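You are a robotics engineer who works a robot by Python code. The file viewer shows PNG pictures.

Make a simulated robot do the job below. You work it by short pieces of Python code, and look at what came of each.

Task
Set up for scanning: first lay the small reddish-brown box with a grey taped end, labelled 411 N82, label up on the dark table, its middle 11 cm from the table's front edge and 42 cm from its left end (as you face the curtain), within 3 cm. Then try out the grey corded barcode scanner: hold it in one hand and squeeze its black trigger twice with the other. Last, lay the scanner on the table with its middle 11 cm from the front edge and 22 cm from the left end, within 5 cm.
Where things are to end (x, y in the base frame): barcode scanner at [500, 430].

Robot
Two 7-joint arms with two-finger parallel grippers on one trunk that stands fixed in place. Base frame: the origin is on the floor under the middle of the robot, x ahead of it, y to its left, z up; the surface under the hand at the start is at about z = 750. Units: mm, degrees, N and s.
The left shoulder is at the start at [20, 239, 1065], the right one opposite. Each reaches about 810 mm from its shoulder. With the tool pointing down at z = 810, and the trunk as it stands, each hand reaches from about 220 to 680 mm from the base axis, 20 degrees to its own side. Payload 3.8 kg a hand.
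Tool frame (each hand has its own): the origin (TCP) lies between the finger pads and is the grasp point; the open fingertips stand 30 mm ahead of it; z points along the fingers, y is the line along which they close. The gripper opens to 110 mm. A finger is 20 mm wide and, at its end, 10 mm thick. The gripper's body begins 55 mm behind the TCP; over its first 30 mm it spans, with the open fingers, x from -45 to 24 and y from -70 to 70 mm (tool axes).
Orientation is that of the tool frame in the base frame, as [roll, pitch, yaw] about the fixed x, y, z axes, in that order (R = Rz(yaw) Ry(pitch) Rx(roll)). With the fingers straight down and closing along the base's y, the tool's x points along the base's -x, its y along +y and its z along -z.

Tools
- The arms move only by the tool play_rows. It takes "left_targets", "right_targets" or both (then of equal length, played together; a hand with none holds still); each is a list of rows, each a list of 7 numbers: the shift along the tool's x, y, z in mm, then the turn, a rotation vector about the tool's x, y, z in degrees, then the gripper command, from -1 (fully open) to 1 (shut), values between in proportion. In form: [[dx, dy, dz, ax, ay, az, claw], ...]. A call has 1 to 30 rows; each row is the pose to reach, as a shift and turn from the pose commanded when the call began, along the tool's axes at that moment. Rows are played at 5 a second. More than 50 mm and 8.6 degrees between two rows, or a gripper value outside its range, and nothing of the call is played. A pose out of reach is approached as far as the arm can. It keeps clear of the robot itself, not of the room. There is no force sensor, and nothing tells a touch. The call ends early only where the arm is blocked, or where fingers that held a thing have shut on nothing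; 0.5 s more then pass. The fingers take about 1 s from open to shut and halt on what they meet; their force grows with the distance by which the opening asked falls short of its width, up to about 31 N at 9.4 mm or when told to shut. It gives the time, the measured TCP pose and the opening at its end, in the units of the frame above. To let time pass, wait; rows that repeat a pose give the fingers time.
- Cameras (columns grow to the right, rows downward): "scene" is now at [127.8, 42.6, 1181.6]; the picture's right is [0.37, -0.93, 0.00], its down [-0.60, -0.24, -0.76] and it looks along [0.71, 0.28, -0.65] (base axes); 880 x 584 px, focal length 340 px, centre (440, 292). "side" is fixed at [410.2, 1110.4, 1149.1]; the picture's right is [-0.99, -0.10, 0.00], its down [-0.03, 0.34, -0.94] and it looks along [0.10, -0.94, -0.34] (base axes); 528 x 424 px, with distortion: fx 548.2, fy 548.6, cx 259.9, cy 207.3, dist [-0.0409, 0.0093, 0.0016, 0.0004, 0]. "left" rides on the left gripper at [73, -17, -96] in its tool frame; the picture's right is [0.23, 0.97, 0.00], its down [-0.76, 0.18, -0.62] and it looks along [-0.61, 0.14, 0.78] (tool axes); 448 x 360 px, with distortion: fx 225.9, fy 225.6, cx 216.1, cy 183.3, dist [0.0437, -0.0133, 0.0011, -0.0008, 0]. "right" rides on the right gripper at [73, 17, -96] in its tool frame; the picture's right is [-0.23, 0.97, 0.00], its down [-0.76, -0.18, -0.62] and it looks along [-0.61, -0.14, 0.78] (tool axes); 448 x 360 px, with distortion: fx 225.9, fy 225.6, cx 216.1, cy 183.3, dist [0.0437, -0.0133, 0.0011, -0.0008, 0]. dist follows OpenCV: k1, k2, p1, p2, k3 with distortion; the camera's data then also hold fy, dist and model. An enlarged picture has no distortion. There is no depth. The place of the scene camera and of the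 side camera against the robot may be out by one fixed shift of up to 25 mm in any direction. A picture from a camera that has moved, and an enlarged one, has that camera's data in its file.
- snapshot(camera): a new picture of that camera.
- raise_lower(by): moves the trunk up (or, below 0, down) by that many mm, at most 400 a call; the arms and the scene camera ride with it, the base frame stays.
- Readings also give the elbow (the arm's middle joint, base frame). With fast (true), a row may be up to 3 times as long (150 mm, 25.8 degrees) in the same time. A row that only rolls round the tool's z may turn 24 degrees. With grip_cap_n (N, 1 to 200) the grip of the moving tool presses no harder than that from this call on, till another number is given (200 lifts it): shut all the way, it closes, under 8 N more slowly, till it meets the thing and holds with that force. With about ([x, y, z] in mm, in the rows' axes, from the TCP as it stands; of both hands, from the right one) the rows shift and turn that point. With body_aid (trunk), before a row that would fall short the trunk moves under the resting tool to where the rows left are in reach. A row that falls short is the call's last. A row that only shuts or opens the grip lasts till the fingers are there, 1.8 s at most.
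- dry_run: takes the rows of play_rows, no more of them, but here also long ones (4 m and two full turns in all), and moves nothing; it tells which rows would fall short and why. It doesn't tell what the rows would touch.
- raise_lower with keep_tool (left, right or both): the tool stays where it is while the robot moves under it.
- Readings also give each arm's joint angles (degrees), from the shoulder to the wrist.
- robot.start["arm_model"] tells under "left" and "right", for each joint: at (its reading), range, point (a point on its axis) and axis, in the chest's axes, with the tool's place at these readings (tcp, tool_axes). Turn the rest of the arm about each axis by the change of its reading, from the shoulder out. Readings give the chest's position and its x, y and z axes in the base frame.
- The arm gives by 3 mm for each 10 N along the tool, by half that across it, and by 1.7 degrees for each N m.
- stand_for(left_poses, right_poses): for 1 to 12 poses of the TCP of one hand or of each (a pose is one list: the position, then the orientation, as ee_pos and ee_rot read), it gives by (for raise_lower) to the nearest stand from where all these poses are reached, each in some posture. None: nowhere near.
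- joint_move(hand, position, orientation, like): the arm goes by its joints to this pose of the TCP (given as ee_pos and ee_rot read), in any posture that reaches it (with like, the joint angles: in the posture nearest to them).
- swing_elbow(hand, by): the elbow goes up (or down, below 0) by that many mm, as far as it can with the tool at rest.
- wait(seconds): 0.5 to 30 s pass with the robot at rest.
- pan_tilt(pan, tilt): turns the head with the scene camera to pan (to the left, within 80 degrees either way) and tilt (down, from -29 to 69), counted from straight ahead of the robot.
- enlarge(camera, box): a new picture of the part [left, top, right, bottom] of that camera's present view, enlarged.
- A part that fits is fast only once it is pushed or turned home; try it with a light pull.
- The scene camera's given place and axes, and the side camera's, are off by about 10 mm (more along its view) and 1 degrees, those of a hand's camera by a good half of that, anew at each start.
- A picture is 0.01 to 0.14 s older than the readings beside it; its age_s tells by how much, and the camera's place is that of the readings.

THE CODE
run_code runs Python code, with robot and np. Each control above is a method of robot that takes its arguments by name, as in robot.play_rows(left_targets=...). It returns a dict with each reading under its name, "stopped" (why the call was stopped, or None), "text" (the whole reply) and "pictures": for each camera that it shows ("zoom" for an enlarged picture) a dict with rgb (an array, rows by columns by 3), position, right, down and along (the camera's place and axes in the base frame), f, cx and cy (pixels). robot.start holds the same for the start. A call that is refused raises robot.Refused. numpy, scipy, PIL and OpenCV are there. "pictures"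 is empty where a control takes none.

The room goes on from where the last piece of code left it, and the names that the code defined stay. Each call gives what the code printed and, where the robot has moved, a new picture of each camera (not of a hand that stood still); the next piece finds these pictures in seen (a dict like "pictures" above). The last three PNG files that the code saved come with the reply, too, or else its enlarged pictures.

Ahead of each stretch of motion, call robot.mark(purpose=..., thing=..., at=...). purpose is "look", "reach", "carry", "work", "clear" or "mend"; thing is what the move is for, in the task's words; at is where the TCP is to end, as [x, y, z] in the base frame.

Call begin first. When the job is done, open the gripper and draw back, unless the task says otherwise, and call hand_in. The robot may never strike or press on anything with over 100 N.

Request:
begin()

```text
The code runs in /workdir/runs/start0.
time: 0.0
left_ee_pos: [291.1, 441.6, 1017.7]
left_ee_rot: [-180.0, 0.0, 180.0]
left_width: 109.8
left_joint angles: [5.3, 91.4, 21.8, 118.8, 105.1, -112.8, 32.0]
left_elbow: [45.9, 560.3, 1082.2]
right_ee_pos: [441.6, 73.2, 1075.4]
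right_ee_rot: [-180.0, -0.1, 180.0]
right_width: 109.7
right_joint angles: [104.3, -5.9, -71.2, 62.0, -84.9, 111.7, -108.7]
right_elbow: [328.5, -177.0, 1152.2]
trunk travel left (down, up): [-162.0, 408.0]
chest position: [-1.0, -1.4, 1065.6]
chest axes: [[1.0, 0.0, 0.0], [0.0, 1.0, 0.0], [0.0, 0.0, 1.0]]
head pan, tilt: [21.7, 40.6]
at 0 s; pictures: scene, right, left, side
```

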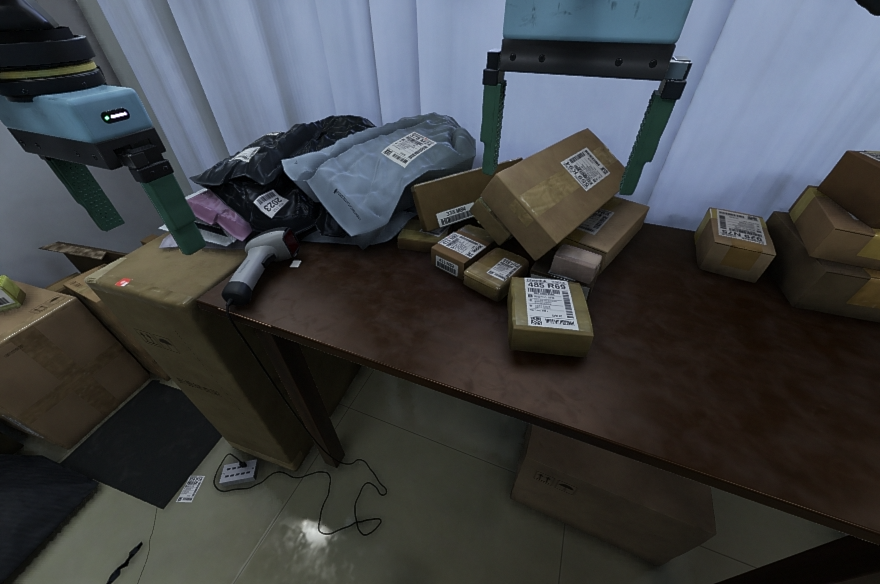

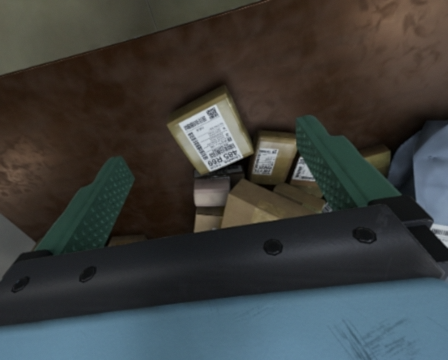

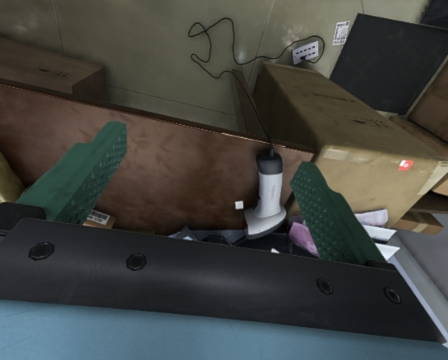

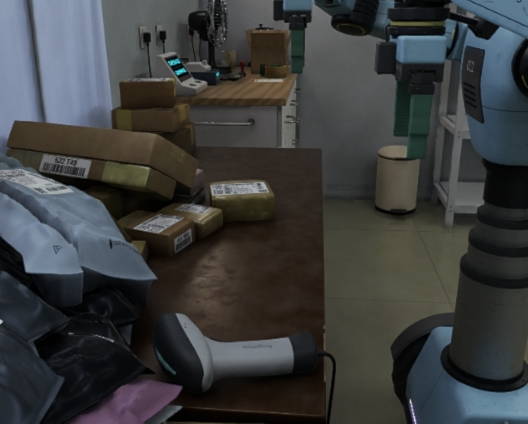

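```python
print(robot.start.keys())
print(robot.start['arm_model'])
for k,v in robot.start['pictures'].items():
    print(k,{a:b for a,b in v.items() if a!='rgb'})
r=robot.enlarge(camera='scene',box=[400,190,620,340])
r=robot.enlarge(camera='scene',box=[190,200,350,330])
r=robot.enlarge(camera='side',box=[100,150,300,290])
```

```text
dict_keys(['stopped', 'text', 'time', 'left_ee_pos', 'left_ee_rot', 'left_width', 'left_joint angles', 'left_elbow', 'right_ee_pos', 'right_ee_rot', 'right_width', 'right_joint angles', 'right_elbow', 'trunk travel left (down, up)', 'chest position', 'chest axes', 'head pan, tilt', 'pictures', 'arm_model'])
{'left': {'at': [5.26, 91.37, 21.77, 118.75, 105.05, -112.76, 32.01], 'range': [[-66.0, 170.0], [-23.0, 147.0], [-147.0, 147.0], [2.0, 144.0], [-164.0, 164.0], [-115.0, 115.0], [-172.0, 172.0]], 'point': [[20.0, 169.8, 0.0], [20.0, 238.8, 0.0], [19.8, 335.5, 2.3], [45.6, 560.9, 21.1], [132.7, 540.1, 65.1], [291.0, 441.2, 143.3], [291.0, 441.2, 88.3]], 'axis': [[0.0, -1.0, 0.0], [0.9958, 0.0, 0.0917], [0.0022, -0.9997, -0.0239], [0.4544, 0.0223, -0.8905], [-0.782, 0.4887, -0.3868], [-0.53, -0.848, 0.0], [0.0001, 0.0, 1.0]], 'slides': [False, False, False, False, False, False, False], 'tcp': [291.0, 441.2, -46.7], 'tool_axes': [[-1.0, -0.0002, 0.0001], [-0.0002, 1.0, 0.0], [-0.0001, 0.0, -1.0]]}, 'right': {'at': [104.33, -5.91, -71.21, 62.01, -84.93, 111.7, -108.75], 'range': [[-66.0, 170.0], [-23.0, 147.0], [-147.0, 147.0], [2.0, 144.0], [-164.0, 164.0], [-115.0, 115.0], [-172.0, 172.0]], 'point': [[20.0, -169.8, 0.0], [20.0, -238.8, 0.0], [113.2, -228.9, 23.8], [325.6, -177.8, 87.9], [381.6, -104.4, 125.5], [442.0, 73.7, 200.4], [442.0, 73.7, 145.4]], 'axis': [[0.0, -1.0, 0.0], [0.2475, 0.0, -0.9689], [0.9637, 0.1029, 0.2462], [-0.2022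, -0.3204, 0.9255], [0.2986, 0.8798, 0.3698], [-0.9469, 0.3214, -0.0002], [0.0002, 0.0, -1.0]], 'slides': [False, False, False, False, False, False, False], 'tcp': [442.0, 73.7, 10.4], 'tool_axes': [[-1.0, 0.0001, -0.0002], [0.0001, 1.0, 0.0], [0.0002, 0.0, -1.0]]}}
scene {'position': array([ 127.8,   42.6, 1181.6]), 'right': array([ 0.3703, -0.9289,  0.    ]), 'down': array([-0.6044, -0.2409, -0.7593]), 'along': array([ 0.7054,  0.2812, -0.6507]), 'f': 340.1, 'cx': 440.0, 'cy': 292.0, 'age_s': 0.047}
right {'position': array([ 369.2,   89.1, 1171.5]), 'right': array([ 2.265e-01,  9.740e-01, -5.000e-04]), 'down': array([ 0.7625, -0.1769,  0.6224]), 'along': array([ 0.6062, -0.1413, -0.7827]), 'f': 225.9, 'cx': 216.1, 'cy': 183.3, 'fy': 225.6, 'dist': array([ 0.0437, -0.0133,  0.0011, -0.0008,  0.    ]), 'model': 'radial', 'age_s': 0.029}
left {'position': array([ 219.7,  423.1, 1113.7]), 'right': array([-2.259e-01,  9.742e-01, -3.000e-04]), 'down': array([0.7623, 0.1769, 0.6226]), 'along': array([ 0.6065,  0.1404, -0.7826]), 'f': 225.9, 'cx': 216.1, 'cy': 183.3, 'fy': 225.6, 'dist': array([ 0.0437, -0.0133,  0.0011, -0.0008,  0.    ]), 'model': 'radial', 'age_s': 0.038}
side {'position': array([ 410.2, 1110.4, 1149.1]), 'right': array([-0.9948, -0.1018,  0.    ]), 'down': array([-0.0346,  0.338 , -0.9405]), 'along': array([ 0.0958, -0.9356, -0.3397]), 'f': 548.2, 'cx': 259.9, 'cy': 207.3, 'fy': 548.6, 'dist': array([-0.0409,  0.0093,  0.0016,  0.0004,  0.    ]), 'model': 'radial', 'age_s': 0.017}
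at 0 s; pictures: 002_zoom.png, 003_zoom.png, 004_zoom.png
```

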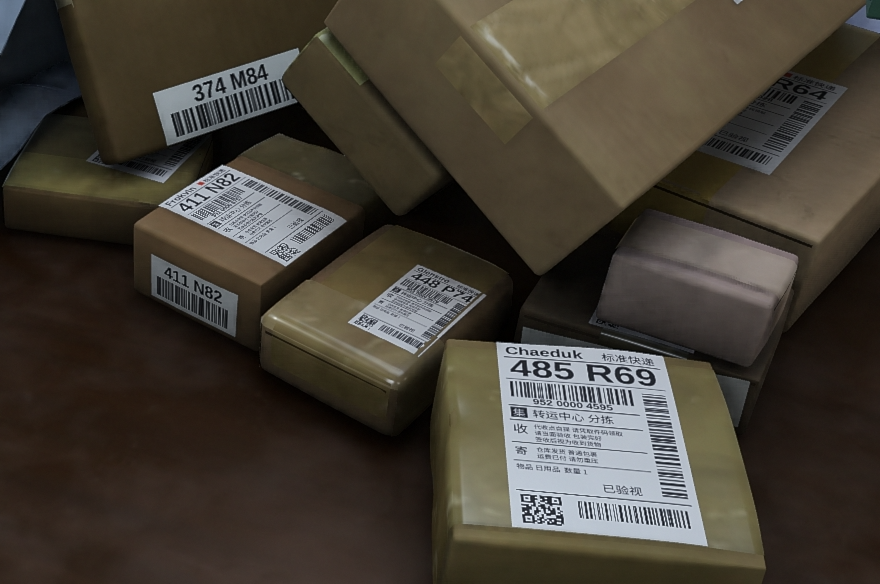

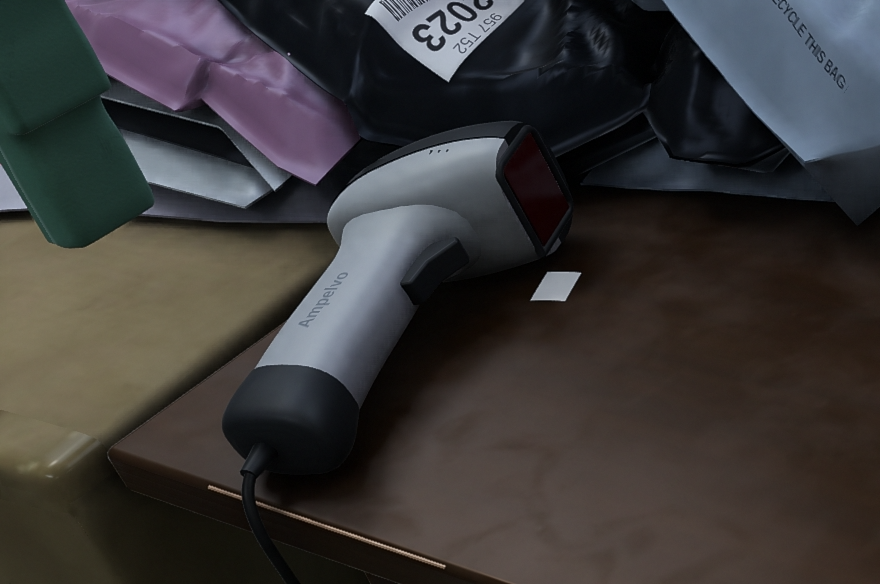

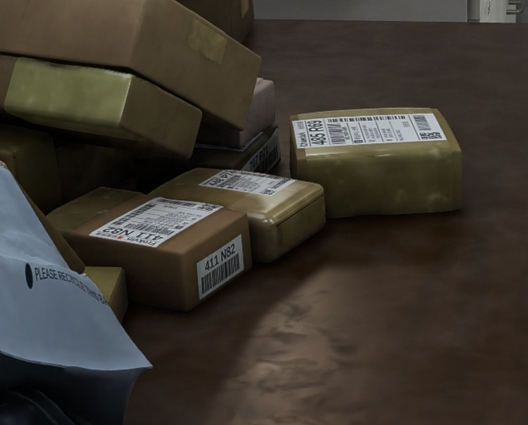

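```python
import cv2
from PIL import Image, ImageDraw
from scipy.spatial.transform import Rotation as Rot
np.set_printoptions(precision=1,suppress=True)
def ray(p,u,v):
    if 'dist' in p and p.get('dist') is not None:
        K=np.array([[p['f'],0,p['cx']],[0,p.get('fy',p['f']),p['cy']],[0,0,1]])
        x,y=cv2.undistortPoints(np.array([[[u,v]]],float),K,np.array(p['dist']))[0,0]
    else:
        x=(u-p['cx'])/p['f'];y=(v-p['cy'])/p.get('fy',p['f'])
    d=np.array(p['along'])+x*np.array(p['right'])+y*np.array(p['down'])
    return np.array(p['position'],float),d/np.linalg.norm(d)
def onz(p,u,v,z):
    o,d=ray(p,u,v);return o+d*(z-o[2])/d[2]
def proj(p,P):
    P=np.array(P,float)-p['position']
    x,y,z=P@p['right'],P@p['down'],P@p['along']
    x/=z;y/=z
    if p.get('dist') is not None:
        k1,k2,p1,p2,k3=p['dist'];r2=x*x+y*y;s=1+k1*r2+k2*r2*r2
        x,y=x*s+2*p1*x*y+p2*(r2+2*x*x),y*s+p1*(r2+2*y*y)+2*p2*x*y
    return np.array([p['cx']+p['f']*x,p['cy']+p.get('fy',p['f'])*y])
def tri(*obs):
    A=np.zeros((3,3));b=np.zeros(3);rs=[]
    for p,u,v in obs:
        o,d=ray(p,u,v);M=np.eye(3)-np.outer(d,d);A+=M;b+=M@o;rs.append((o,M))
    X=np.linalg.solve(A,b)
    return X,[round(float(np.linalg.norm(M@(X-o))),1) for o,M in rs]
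def zoom(cam,box):
    return robot.enlarge(camera=cam,box=box)['pictures']['zoom']
def save(p,name,gamma=0.7,scale=1):
    im=(255*(p['rgb']/255.)**gamma).astype(np.uint8)
    im=Image.fromarray(im)
    if scale!=1: im=im.resize((int(im.width*scale),int(im.height*scale)),Image.LANCZOS)
    im.save(name)
S0=robot.start['pictures']
zb=zoom('scene',[410,200,560,300]); save(zb,'a.png')
zs=zoom('side',[110,180,235,280]); save(zs,'b.png',scale=2)
zr=zoom('right',[230,110,400,230]); save(zr,'c.png',scale=2)
for z in (zb,zs,zr): print(z['rgb'].shape,{a:b for a,b in z.items() if a!='rgb'})
```

```text
(584, 880, 3) {'position': array([ 127.8,   42.6, 1181.6]), 'right': array([ 0.4, -0.9,  0. ]), 'down': array([-0.6, -0.2, -0.8]), 'along': array([ 0.7,  0.3, -0.7]), 'f': 1986.3, 'cx': 177.2, 'cy': 537.3, 'age_s': 0.047}
(425, 528, 3) {'position': array([ 410.2, 1110.4, 1149.1]), 'right': array([-1. , -0.1,  0. ]), 'down': array([-0. ,  0.3, -0.9]), 'along': array([ 0.1, -0.9, -0.3]), 'f': 2306.3, 'cx': 632.7, 'cy': 116.9, 'age_s': 0.017}
(358, 448, 3) {'position': array([ 369.2,   89.1, 1171.5]), 'right': array([ 0.2,  1. , -0. ]), 'down': array([ 0.8, -0.2,  0.6]), 'along': array([ 0.6, -0.1, -0.8]), 'f': 608.1, 'cx': -37.4, 'cy': 214.9, 'age_s': 0.029}
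at 0 s; pictures: a.png, b.png, c.png
```

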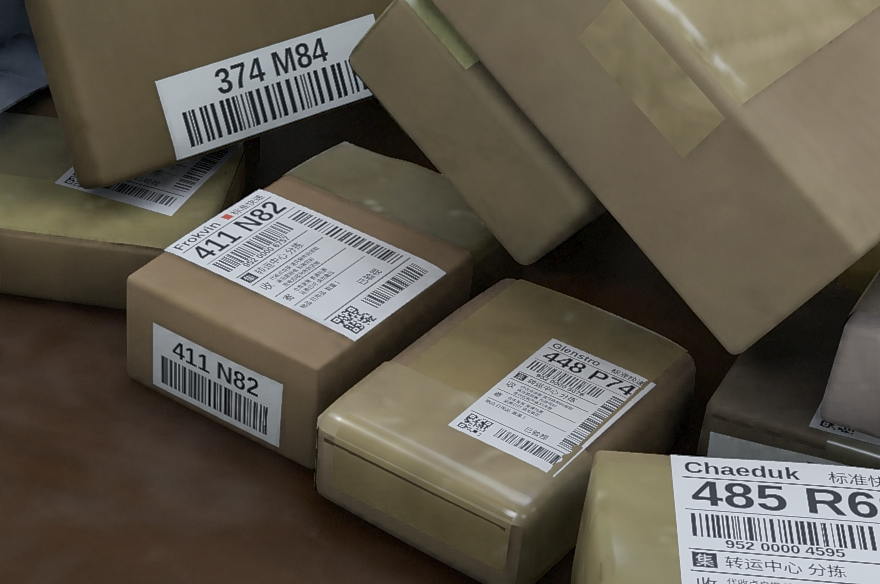

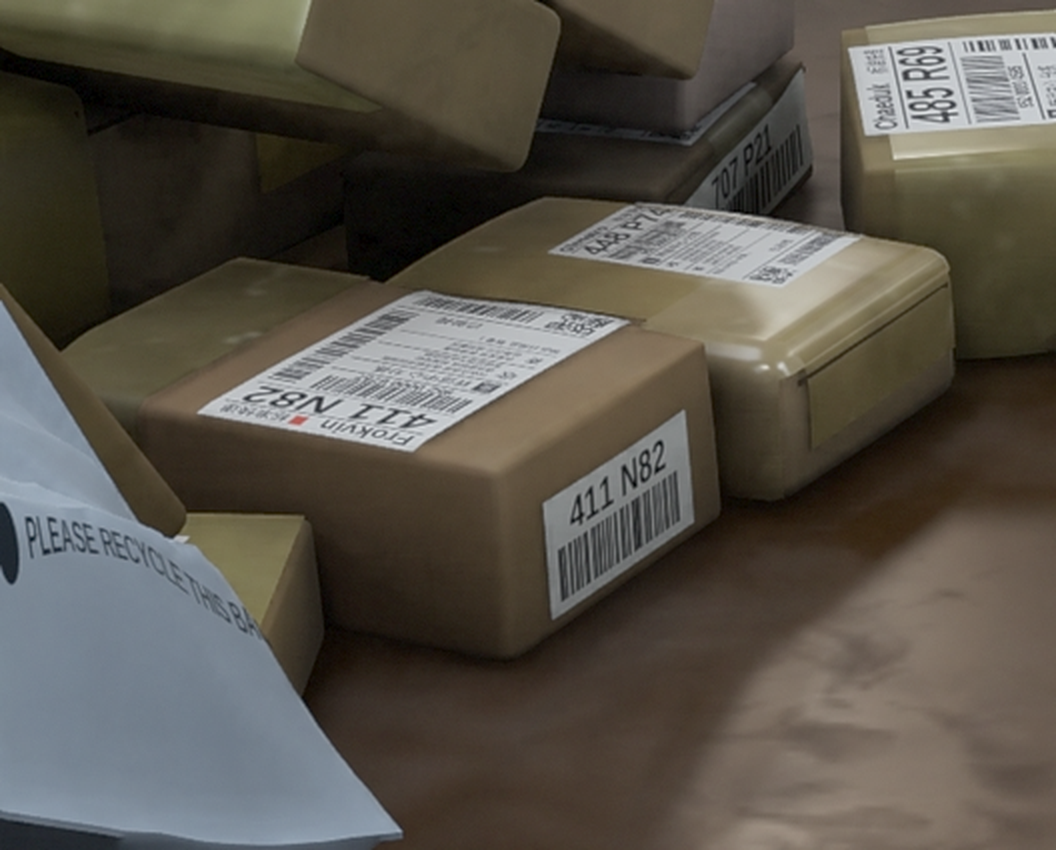

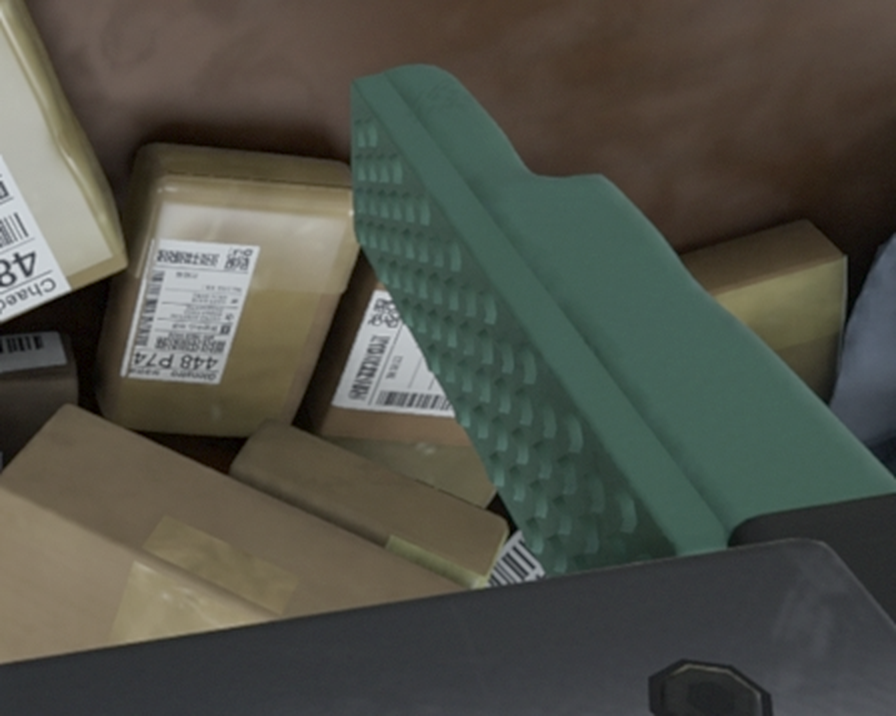

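```python
pairs={
'L1 Frokvin':((165,249),(414,451)),
'L2':((260,189),(197,413)),
'L3':((446,272),(413,291)),
'L4':((354,341),(630,321)),
'S TL':((153,323),(543,503)),
'S TR':((282,384),(685,409)),
'S BR':((279,447),(694,522)),
'S BL':((153,384),(553,619)),
'P TL':((552,338),(549,252)),
'P BL':((449,424),(785,286)),
'P BR':((547,473),(862,236)),
}
for k,(a,b) in pairs.items():
    print(k,tri((zb,*a),(zs,b[0]/2,b[1]/2)))
print(tri((zb,552,338),(zr,219/2,384/2)),tri((zb,449,424),(zr,260/2,246/2)),tri((zb,446,272),(zr,332/2,406/2)))
sc=S0['scene']
for uv in [(197,300),(300,338),(500,405),(700,473),(870,529)]:
    print(onz(sc,*uv,750))
for uv in [(325,410),(323,250),(321,149)]:
    print('side',onz(S0['side'],*uv,750))
for uv in [(0,76),(130,40),(265,1)]:
    print('right',onz(S0['right'],*uv,750))
for uv in [(0,82),(200,127),(315,153)]:
    print('left',onz(S0['left'],*uv,750))
z1=zoom('scene',[185,210,335,320]); save(z1,'a.png')
z2=zoom('side',[140,280,340,424]); save(z2,'b.png',scale=2)
z3=zoom('left',[200,125,340,250]); save(z3,'c.png',scale=2)
```

```text
L1 Frokvin (array([674.6, 268.5, 797.6]), [8.6, 8.6])
L2 (array([725.2, 251.3, 797.3]), [8.9, 8.9])
L3 (array([701.1, 173.4, 795.4]), [8.1, 8.1])
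L4 (array([648.2, 190.2, 796.4]), [8.0, 8.0])
S TL (array([649.9, 263. , 784.2]), [8.0, 8.0])
S TR (array([632.5, 209.6, 784.2]), [8.2, 8.2])
S BR (array([631.9, 209.7, 757.9]), [8.3, 8.3])
S BL (array([649.4, 263.2, 758.3]), [8.1, 8.1])
P TL (array([681.7, 130.9, 790.4]), [8.8, 8.8])
P BL (array([622.6, 150.1, 790.9]), [8.5, 8.5])
P BR (array([611.3, 115.3, 790.3]), [8.0, 8.0])
(array([636.5, 126.7, 831.5]), [4.9, 4.9]) (array([585.1, 144.3, 830.1]), [4.6, 4.6]) (array([647.2, 163.3, 840.5]), [4.0, 4.0])
[403.2 648.9 750. ]
[397.7 404.1 750. ]
[400.2  60.4 750. ]
[ 400.7 -185.4  750. ]
[ 403.  -345.6  750. ]
side [389.5 633.8 750. ]
side [389.5 220.2 750. ]
side [ 391.  -526.9  750. ]
right [ 386.6 -289.8  750. ]
right [385.6 -53.1 750. ]
right [385.9 157.1 750. ]
left [386.4 133.5 750. ]
left [387.5 433.6 750. ]
left [390.4 650.  750. ]
at 0 s; pictures: a.png, b.png, c.png
```

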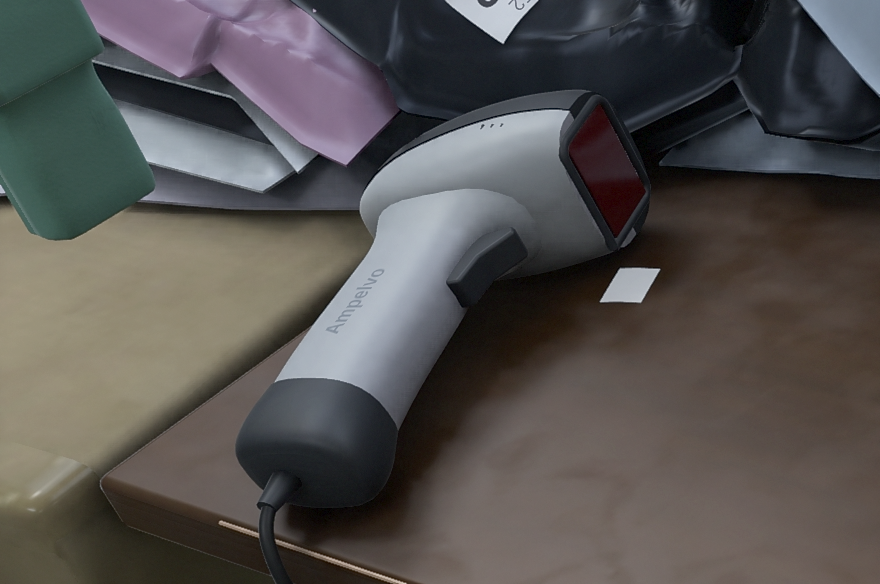

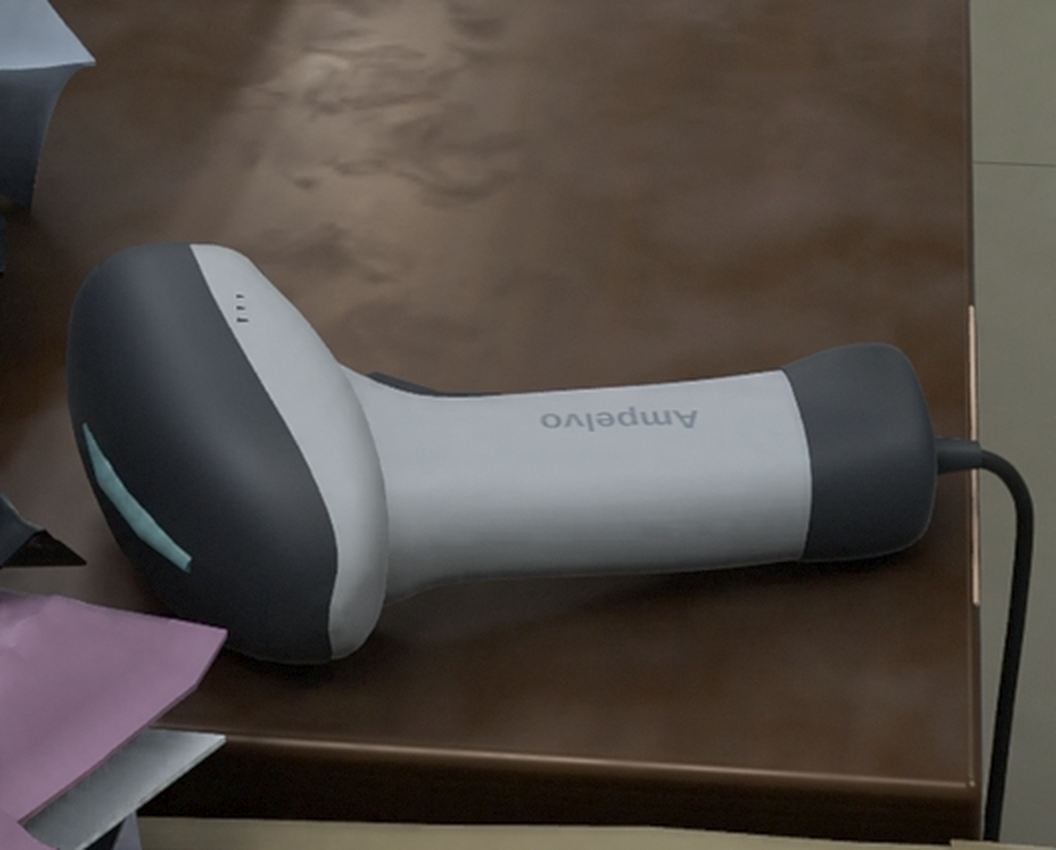

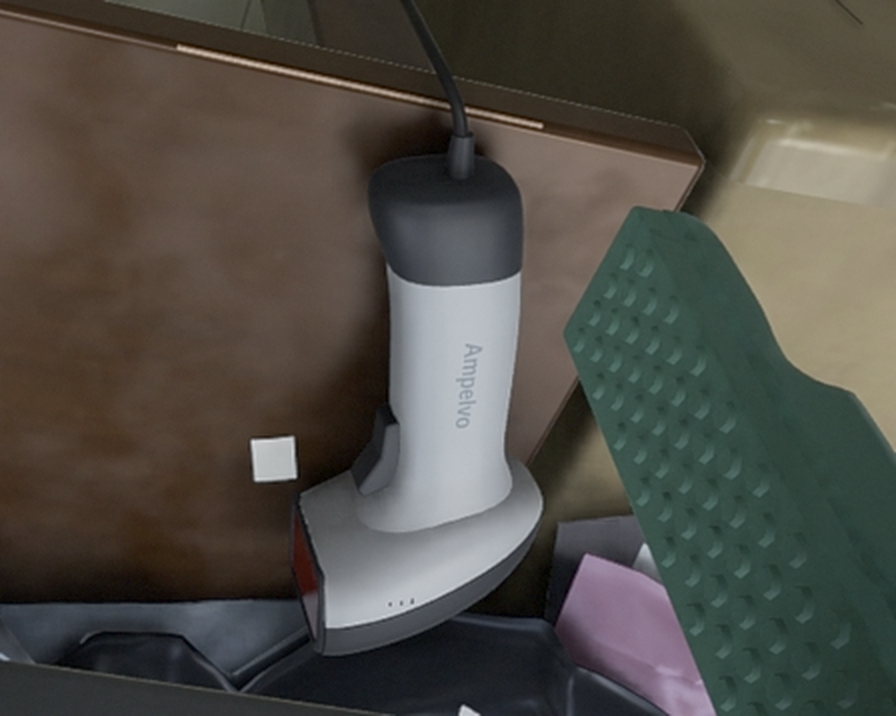

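```python
z4=zoom('scene',[480,260,630,360]); save(z4,'a.png')
z5=zoom('side',[195,160,295,240]); save(z5,'b.png',scale=2)
z6=zoom('right',[150,70,290,190]); save(z6,'c.png',scale=2)
```

```text
at 0 s; pictures: a.png, b.png, c.png
```

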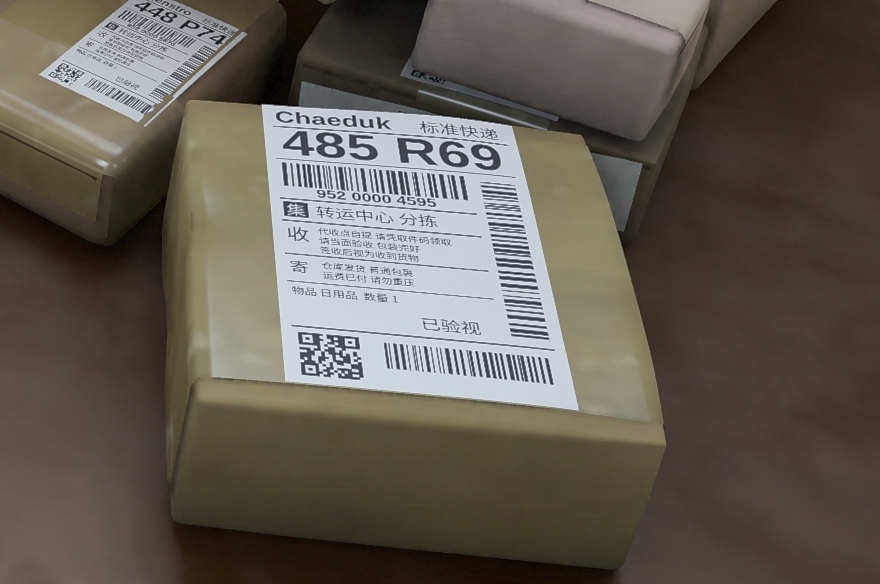

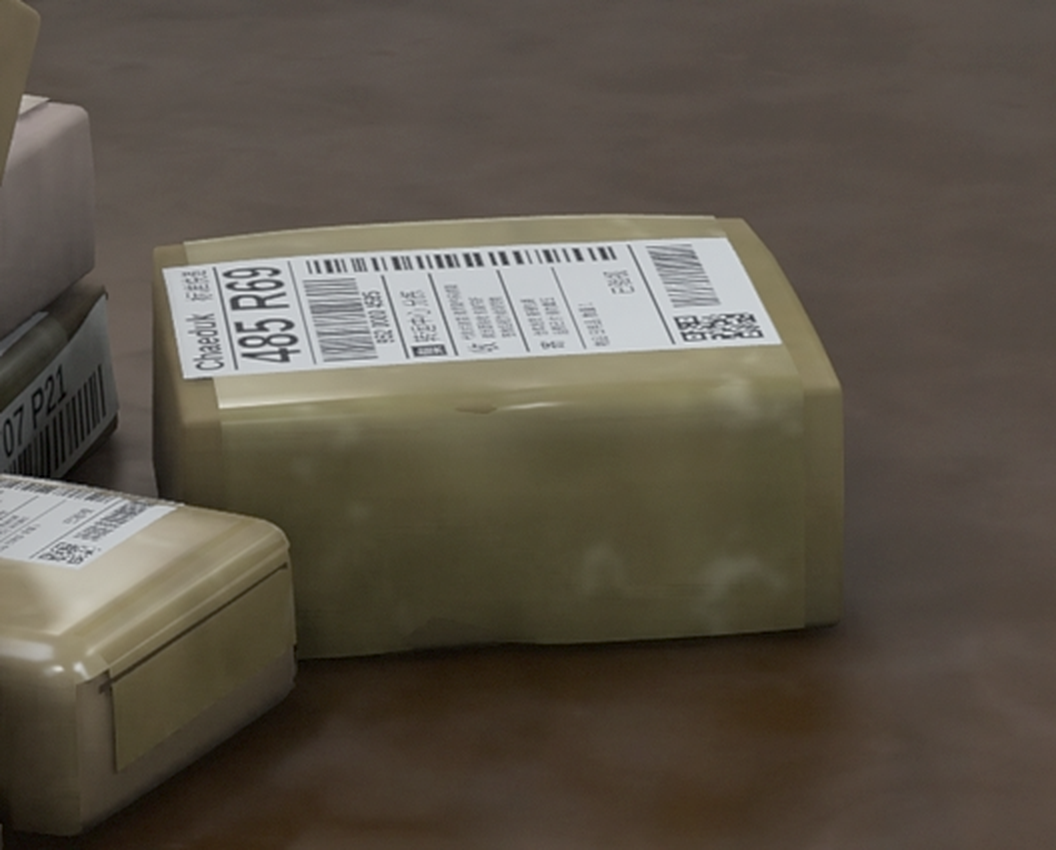

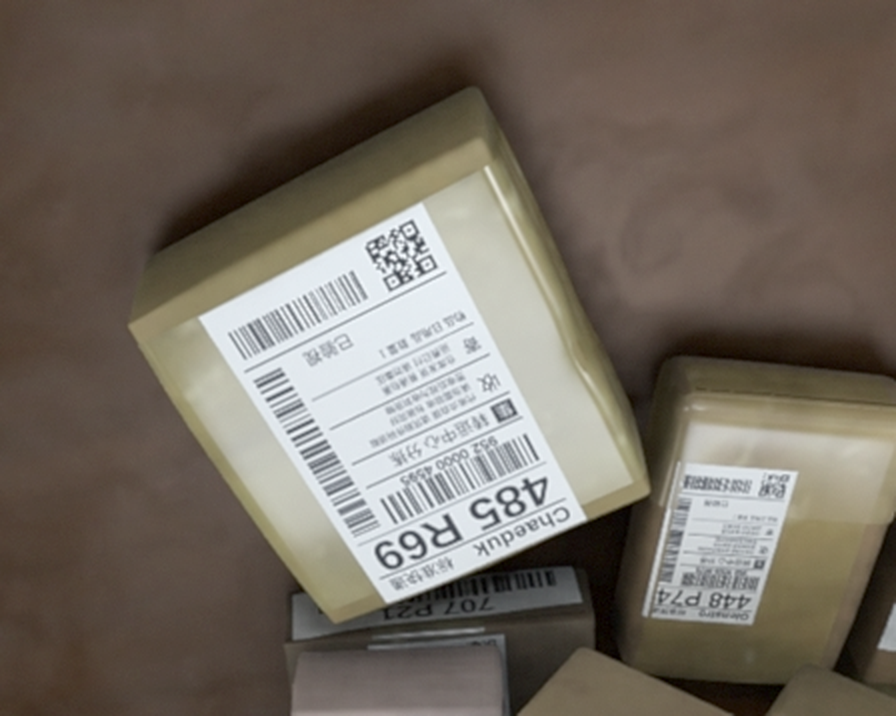

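```python
z7=zoom('scene',[20,110,260,270]); save(z7,'a.png')
z8=zoom('scene',[450,30,720,210]); save(z8,'b.png')
z9=zoom('side',[260,0,480,176]); save(z9,'c.png',scale=2)
```

```text
at 0 s; pictures: a.png, b.png, c.png
```

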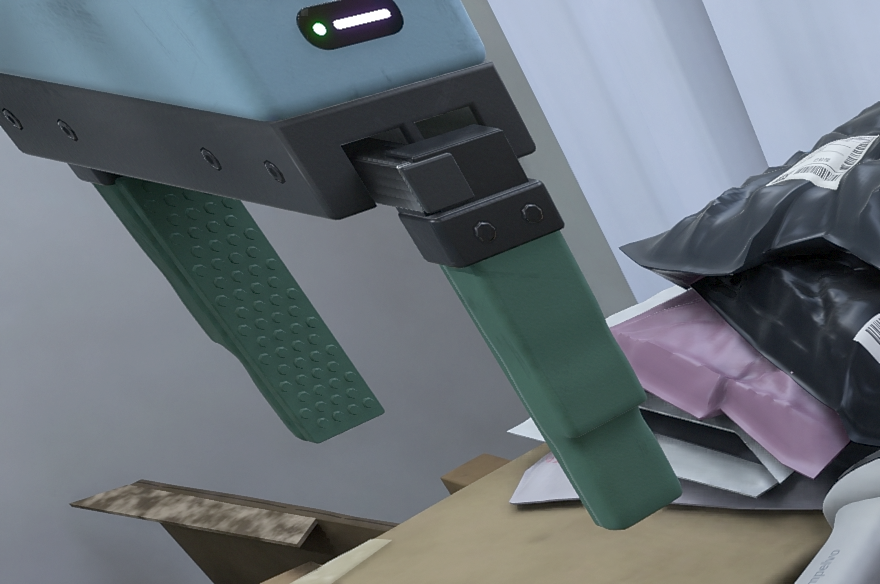

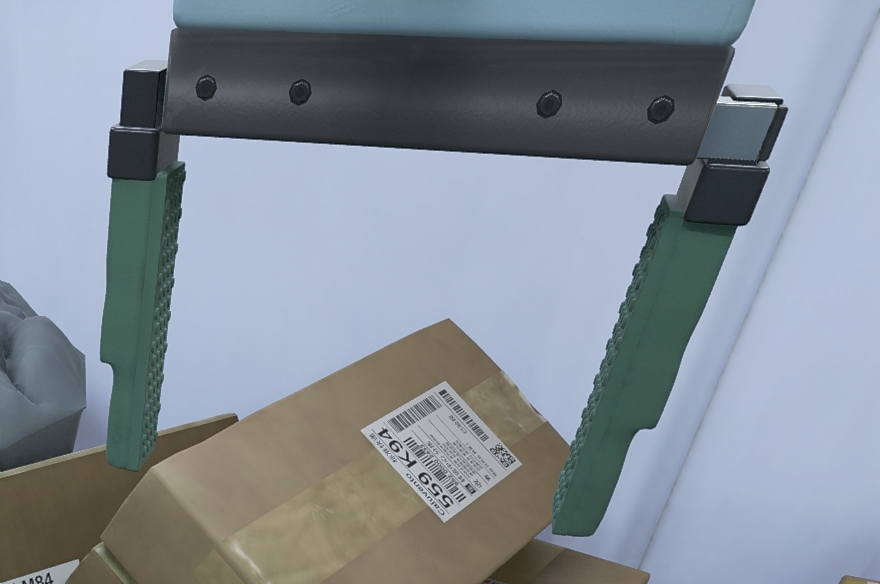

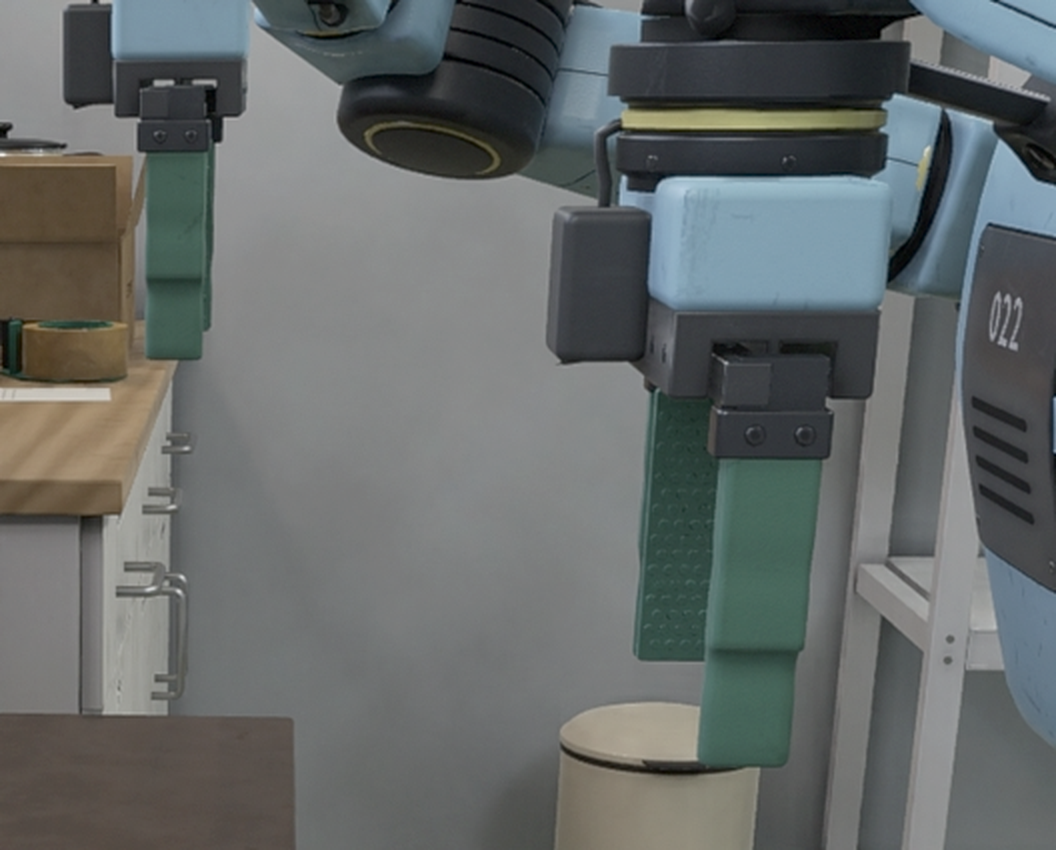

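```python
from scipy.optimize import least_squares
def Rm(rot): return Rot.from_euler('xyz',rot,degrees=True).as_matrix()
def corr(p,c):
    B=np.array([p['right'],p['down'],p['along']]).T
    U,_,Vt=np.linalg.svd(B);B=U@Vt
    q=dict(p);q['position']=np.array(p['position'])+B@c[:3]
    B2=B@Rot.from_rotvec(np.radians(c[3:])).as_matrix()
    q['right'],q['down'],q['along']=B2.T
    return q
st=robot.start
def TL(v): return np.array(st['left_ee_pos'])+Rm(st['left_ee_rot'])@np.array(v,float)
def TR(v): return np.array(st['right_ee_pos'])+Rm(st['right_ee_rot'])@np.array(v,float)
h=lambda u,v:(u/2,v/2)
pts={}
for k,(a,b) in pairs.items(): pts[k]=[('scene',zb,a),('side',zs,h(*b))]
pts['P TL']+=[('right',zr,h(219,384))];pts['P BL']+=[('right',zr,h(260,246))];pts['L3']+=[('right',zr,h(332,406))]
pts['L4']+=[('right',zr,h(375,290))]
pts['R TL']=[('scene',z4,(262,105)),('side',z5,h(184,378)),('right',z6,h(584,520))]
pts['R TR']=[('scene',z4,(512,126)),('side',z5,h(162,268)),('right',z6,h(386,604))]
pts['R BR']=[('scene',z4,(578,410)),('side',z5,h(727,238)),('right',z6,h(199,317))]
pts['R BL']=[('scene',z4,(285,381)),('side',z5,h(782,344)),('right',z6,h(422,203))]
pts['vent']=[('scene',z1,(491,126)),('side',z2,h(241,308)),('left',z3,h(401,603))]
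pts['o']=[('scene',z1,(378,273)),('side',z2,h(551,421)),('left',z3,h(462,423))]
pts['relief']=[('scene',z1,(268,504)),('side',z2,h(981,455)),('left',z3,h(461,135))]
pts['corner']=[('scene',z1,(101,481)),('side',z2,h(975,783)),('left',z3,h(704,164))]
pts['pink']=[('scene',z1,(347,165)),('side',z2,h(226,631)),('left',z3,h(584,554))]
pts['sq1']=[('scene',z1,(600,301)),('left',z3,h(295,436))]
pts['sq2']=[('scene',z1,(643,302)),('left',z3,h(251,438))]
pts['sq3']=[('scene',z1,(660,268)),('left',z3,h(254,482))]
pts['sq4']=[('scene',z1,(619,268)),('left',z3,h(297,479))]
known=[('scene',z7,(351,427),TL([0,55,30])),('scene',z7,(650,511),TL([0,-63,30])),
('side',z9,h(743,767),TL([0,63,30])),('side',z9,h(636,659),TL([-10,-55,30])),('side',z9,h(174,358),TR([0,63,30])),
('scene',z8,(138,471),TR([10,55,30])),('scene',z8,(556,534),TR([10,-55,30])),
('left',z3,h(565,333),TL([-10,55,30])),('left',z3,h(635,207),TL([10,55,30])),
('right',zr,h(353,80),TR([10,55,30])),('right',zr,h(356,240),TR([-10,55,30]))]
cams=['scene','side','left','right']
def BA(pts,known,onplane=('sq1','sq2','sq3','sq4')):
    names=list(pts)
    X0=np.array([tri(*[(p,*uv) for c,p,uv in pts[k]])[0] for k in names])
    def res(x):
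        C={c:x[6*i:6*i+6] for i,c in enumerate(cams)};X=x[24:].reshape(-1,3);r=[]
        for c in cams:
            s=1 if c in('scene','side') else .55
            r+=list(C[c][:3]/(np.array([8,8,12])*s))+list(C[c][3:]/(0.8*s))
        for k,P in zip(names,X):
            for c,p,uv in pts[k]:
                q=corr(p,C[c]);d=(P-q['position'])@q['along']
                r+=list((proj(q,P)-uv)*d/q['f']/0.7)
            if k in onplane: r.append((P[2]-750)/4)
        for c,p,uv,P in known:
            q=corr(p,C[c]);d=(P-q['position'])@q['along']
            r+=list((proj(q,P)-uv)*d/q['f']/1.5)
        return np.array(r)
    s=least_squares(res,np.r_[np.zeros(24),X0.ravel()],loss='soft_l1')
    C={c:s.x[6*i:6*i+6] for i,c in enumerate(cams)}
    return C,dict(zip(names,s.x[24:].reshape(-1,3))),s
C,X,s=BA(pts,known)
np.set_printoptions(precision=2)
print(C,np.sqrt(np.mean(s.fun**2)),np.abs(s.fun).max());print(s.fun[-22:])
np.set_printoptions(precision=1)
for k in X: print(k,X[k])
```

```text
{'scene': array([-16.33,   4.75,   7.1 ,  -0.66,  -0.09,   0.13]), 'side': array([ 6.67,  7.96, -2.65,  0.36, -0.23,  0.3 ]), 'left': array([ 1.14, -3.16, -2.65,  0.06, -0.04, -0.3 ]), 'right': array([ 5.12, -0.23, -0.93,  0.01,  0.18,  0.28])} 0.38229064708557997 2.041412942672979
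[ 0.29  0.13 -0.39  0.13  0.22  0.22  0.35  0.51 -0.13 -0.44  0.63  0.05
 -0.77 -0.21 -0.15  0.27  0.19 -0.26  0.07  0.09  0.02 -0.08]
L1 Frokvin [664.3 279.7 793.9]
L2 [714.6 262.8 793.4]
L3 [690.5 185.9 791.8]
L4 [638.2 202.2 793.1]
S TL [639.8 274.1 780.7]
S TR [622.6 221.4 781. ]
S BR [621.9 221.4 755. ]
S BL [639.2 274.2 755.2]
P TL [671.7 143.8 787.3]
P BL [612.8 163.  788. ]
P BR [601.6 128.3 787.6]
R TL [607.   93.3 800.6]
R TR [624.7  23.2 800.2]
R BR [513.4  -4.2 801.1]
R BL [496.   66.  801.6]
vent [543.6 593.2 813.9]
o [477.2 594.  790.6]
relief [385.8 562.  766.8]
corner [386.1 648.7 749.4]
pink [531.  664.6 787.2]
sq1 [532.2 556.4 749.4]
sq2 [537.8 540.5 749.1]
sq3 [557.9 547.7 750.6]
sq4 [552.7 563.8 750. ]
at 0 s; pictures: none, as the robot has not moved
```

```python
cs=lambda p:corr(p,C['scene']);cd=lambda p:corr(p,C['side']);cl=lambda p:corr(p,C['left']);cr=lambda p:corr(p,C['right'])
B,Sd,Rr=cs(zb),cd(zs),cr(zr)
print('top FL',tri((B,126,278),(Sd,*h(498,473))))
print('top FR',tri((B,318,370),(Sd,*h(705,343))))
print('top BL',tri((B,346,142),(Sd,*h(62,352))),onz(B,346,142,793),onz(Rr,*h(486,505),793))
print('top BR',onz(Sd,*h(237,258),792))
print('bot FL',tri((B,128,374),(Sd,*h(510,659))))
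print('bot FR',onz(Sd,*h(720,512),750),onz(B,314,470,750))
print('right side tape',onz(B,472,255,792),onz(Sd,*h(367,278),792),onz(Rr,*h(316,436),792))
print('P74 bot FL',onz(B,318,490,752),onz(Sd,*h(775,501),750))
print('P74 top FL',tri((B,322,420),(Sd,*h(780,360))))
print('P74 top BL',onz(B,505,279,785),onz(Sd,*h(388,280),785),onz(Rr,*h(290,425),785))
print('P74 left edge',onz(Rr,*h(357,245),775),onz(Rr,*h(340,293),775),onz(Rr,*h(295,415),775), onz(B,385,362,785))
print('P74 top FR',tri((B,520,520),(Sd,*h(942,262))))
print('P74 top BR',tri((B,690,355),(Sd,*h(545,198))))
print('overhang low corner',tri((B,525,266),(Sd,*h(520,170)),(Rr,*h(232,470))))
print('overhang top-left front',tri((B,350,58),(Sd,*h(298,62)),(Rr,*h(507,520))))
print('M84 low corner',tri((B,83,187),(Sd,*h(183,535))))
print('flat box corner',onz(Sd,*h(325,635),750),onz(Sd,*h(305,515),778),onz(B,128,308,750),onz(B,0,293,750),onz(B,245,143,778))
z10=zoom('scene',[380,110,680,310]); save(z10,'a.png')
z11=zoom('side',[0,90,240,283]); save(z11,'b.png',scale=2)
z12=zoom('right',[180,100,400,277]); save(z12,'c.png',scale=2)
```

```text
top FL (array([645.3, 286.3, 792.4]), [0.2, 0.2])
top FR (array([620.6, 208.8, 791.4]), [0.1, 0.1])
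top BL (array([750.4, 242. , 797.8]), [0.3, 0.3]) [758.9 244.4 793. ] [757.4 247.2 793. ]
top BR [737. 167. 792.]
bot FL (array([645.3, 286.4, 751.7]), [0.1, 0.1])
bot FR [620.2 204.  750. ] [620.7 208.3 750. ]
right side tape [703.2 180.3 792. ] [704.  177.3 792. ] [703.8 179.1 792. ]
P74 bot FL [609. 203. 752.] [609.5 196.8 750. ]
P74 top FL (array([605.5, 201.8, 784.7]), [0.6, 0.6])
P74 top BL [703.4 167.8 785. ] [704.9 159.4 785. ] [701.6 170.6 785. ]
P74 left edge [629.1 200.9 775. ] [649.1 194.2 775. ] [705.3 174.8 775. ] [641.5 192.2 785. ]
P74 top FR (array([582.5, 131.3, 782.9]), [0.2, 0.2])
P74 top BR (array([683.7,  99.6, 784.4]), [0.3, 0.3])
overhang low corner (array([680.8, 149. , 812.2]), [9.2, 6.4, 13.5])
overhang top-left front (array([699.3, 227.9, 859. ]), [1.0, 0.8, 0.3])
M84 low corner (array([696.4, 324.4, 792.2]), [1.1, 1.1])
flat box corner [687.2 274.8 750. ] [688.3 278.  778. ] [685.5 303.3 750. ] [677.  351.9 750. ] [768.8 288.2 778. ]
at 0 s; pictures: a.png, b.png, c.png
```

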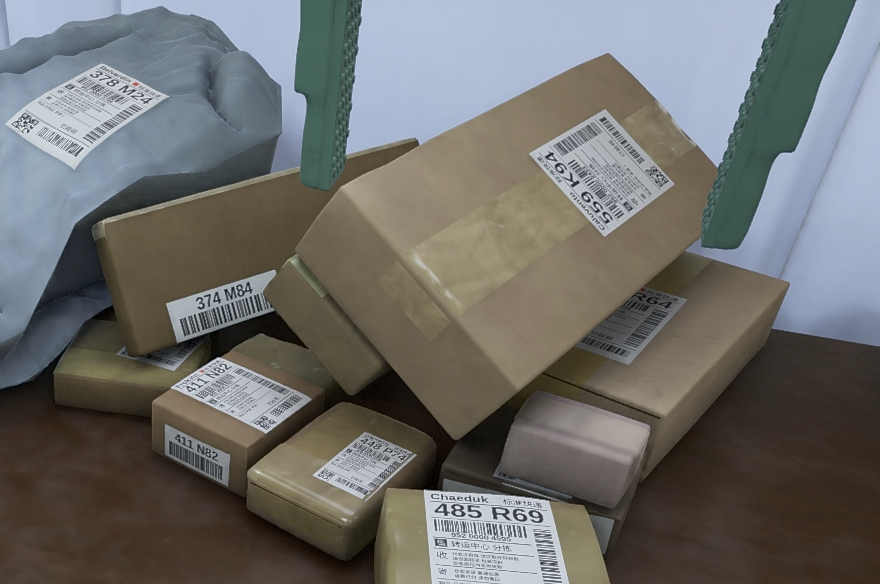

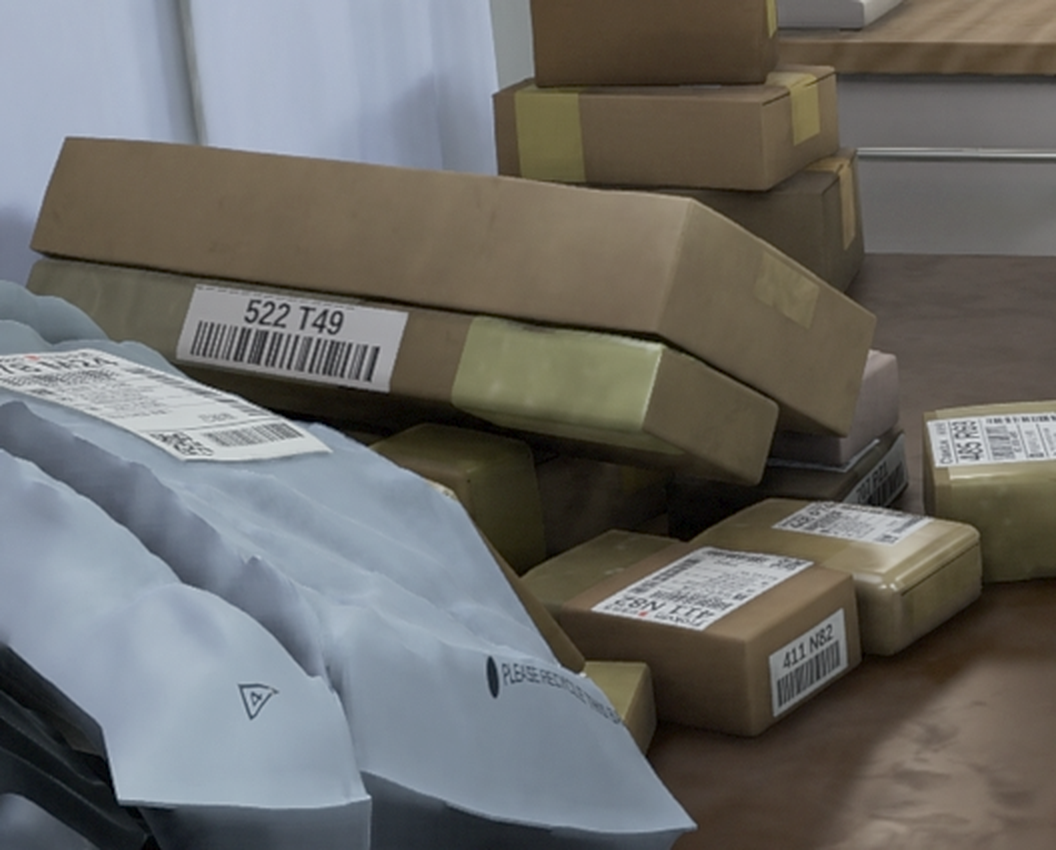

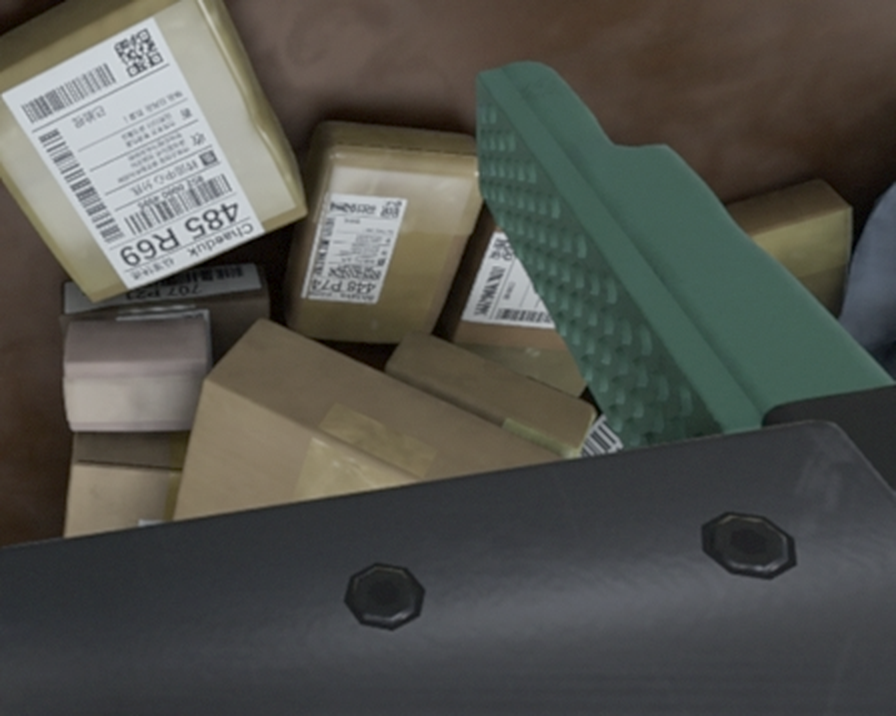

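```python
A_,B_,C_=cs(z10),cd(z11),cr(z12)
ub=np.array([0.953,-0.304,0]);vb=np.array([0.304,0.953,0]);F0=np.array([633,247.5,0])
def bx(P): P=np.array(P)-F0;return np.array([P@ub,P@vb,P[2]])
for n,o in {'K top FL':[(A_,341,187),(B_,*h(692,198))],
 'K bot FL':[(A_,296,251),(B_,*h(660,336))],
 'K top FR':[(A_,514,395),(B_,*h(875,318)),(C_,*h(206,380))],
 'K bot FR':[(A_,456,440),(B_,*h(847,436)),(C_,*h(262,319))],
 'T bot FR':[(A_,350,396),(B_,*h(758,485)),(C_,*h(411,333))],
 'T top FR':[(B_,*h(778,405)),(C_,*h(385,368))],
 'T bot FL':[(A_,264,292),(B_,*h(645,430)),(C_,*h(595,408))],
 'K top BL':[(A_,610,53),(B_,*h(66,137))],
 'M84 top':[(A_,95,224),(B_,*h(450,490))],
 }.items():
    P,e=tri(*o);print(n,P,e,bx(P))
for k in ['L1 Frokvin','L2','L3','L4','S TL','S TR','P TL','P BL','P BR']: print(k,bx(X[k]))
print('bag tip',onz(B_,*h(695,828),780),onz(B_,*h(695,828),800))
z13=zoom('scene',[445,235,515,290]); save(z13,'a.png')
z14=zoom('side',[160,195,220,243]); save(z14,'b.png',scale=2)
z15=zoom('scene',[270,130,470,270]); save(z15,'c.png')
```

```text
K top FL [686.3 180.5 942.4] [0.0, 0.0] [ 71.2 -47.6 942.4]
K bot FL [696.1 207.1 892.3] [1.2, 1.2] [ 72.4 -19.3 892.3]
K top FR [639.9  56.8 859.3] [2.4, 1.4, 1.1] [  64.6 -179.6  859.3]
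K bot FR [649.9  84.5 811.3] [0.5, 0.1, 0.6] [  65.6 -150.2  811.3]
T bot FR [674.  156.4 811.5] [0.8, 0.9, 1.5] [ 66.8 -74.4 811.5]
T top FR [667.6 137.6 842.2] [0.5, 0.5] [ 66.4 -94.2 842.2]
T bot FL [699.1 227.7 859.1] [1.0, 1.6, 0.9] [ 69.    1.2 859.1]
K top BL [1027.2   52.1  939.6] [0.2, 0.2] [435.1 -66.4 939.6]
M84 top [724.8 360.9 875.7] [1.2, 1.2] [ 53.  136.  875.7]
L1 Frokvin [ 20.1  40.2 793.9]
L2 [ 73.1  39.4 793.4]
L3 [ 73.5 -41.3 791.8]
L4 [ 18.7 -41.6 793.1]
S TL [ -1.6  27.5 780.7]
S TR [ -2. -28. 781.]
P TL [ 68.4 -87.1 787.3]
P BL [  6.5 -86.7 788. ]
P BR [   6.3 -123.1  787.6]
bag tip [628.2 419.1 780. ] [615.7 457.5 800. ]
at 0 s; pictures: a.png, b.png, c.png
```

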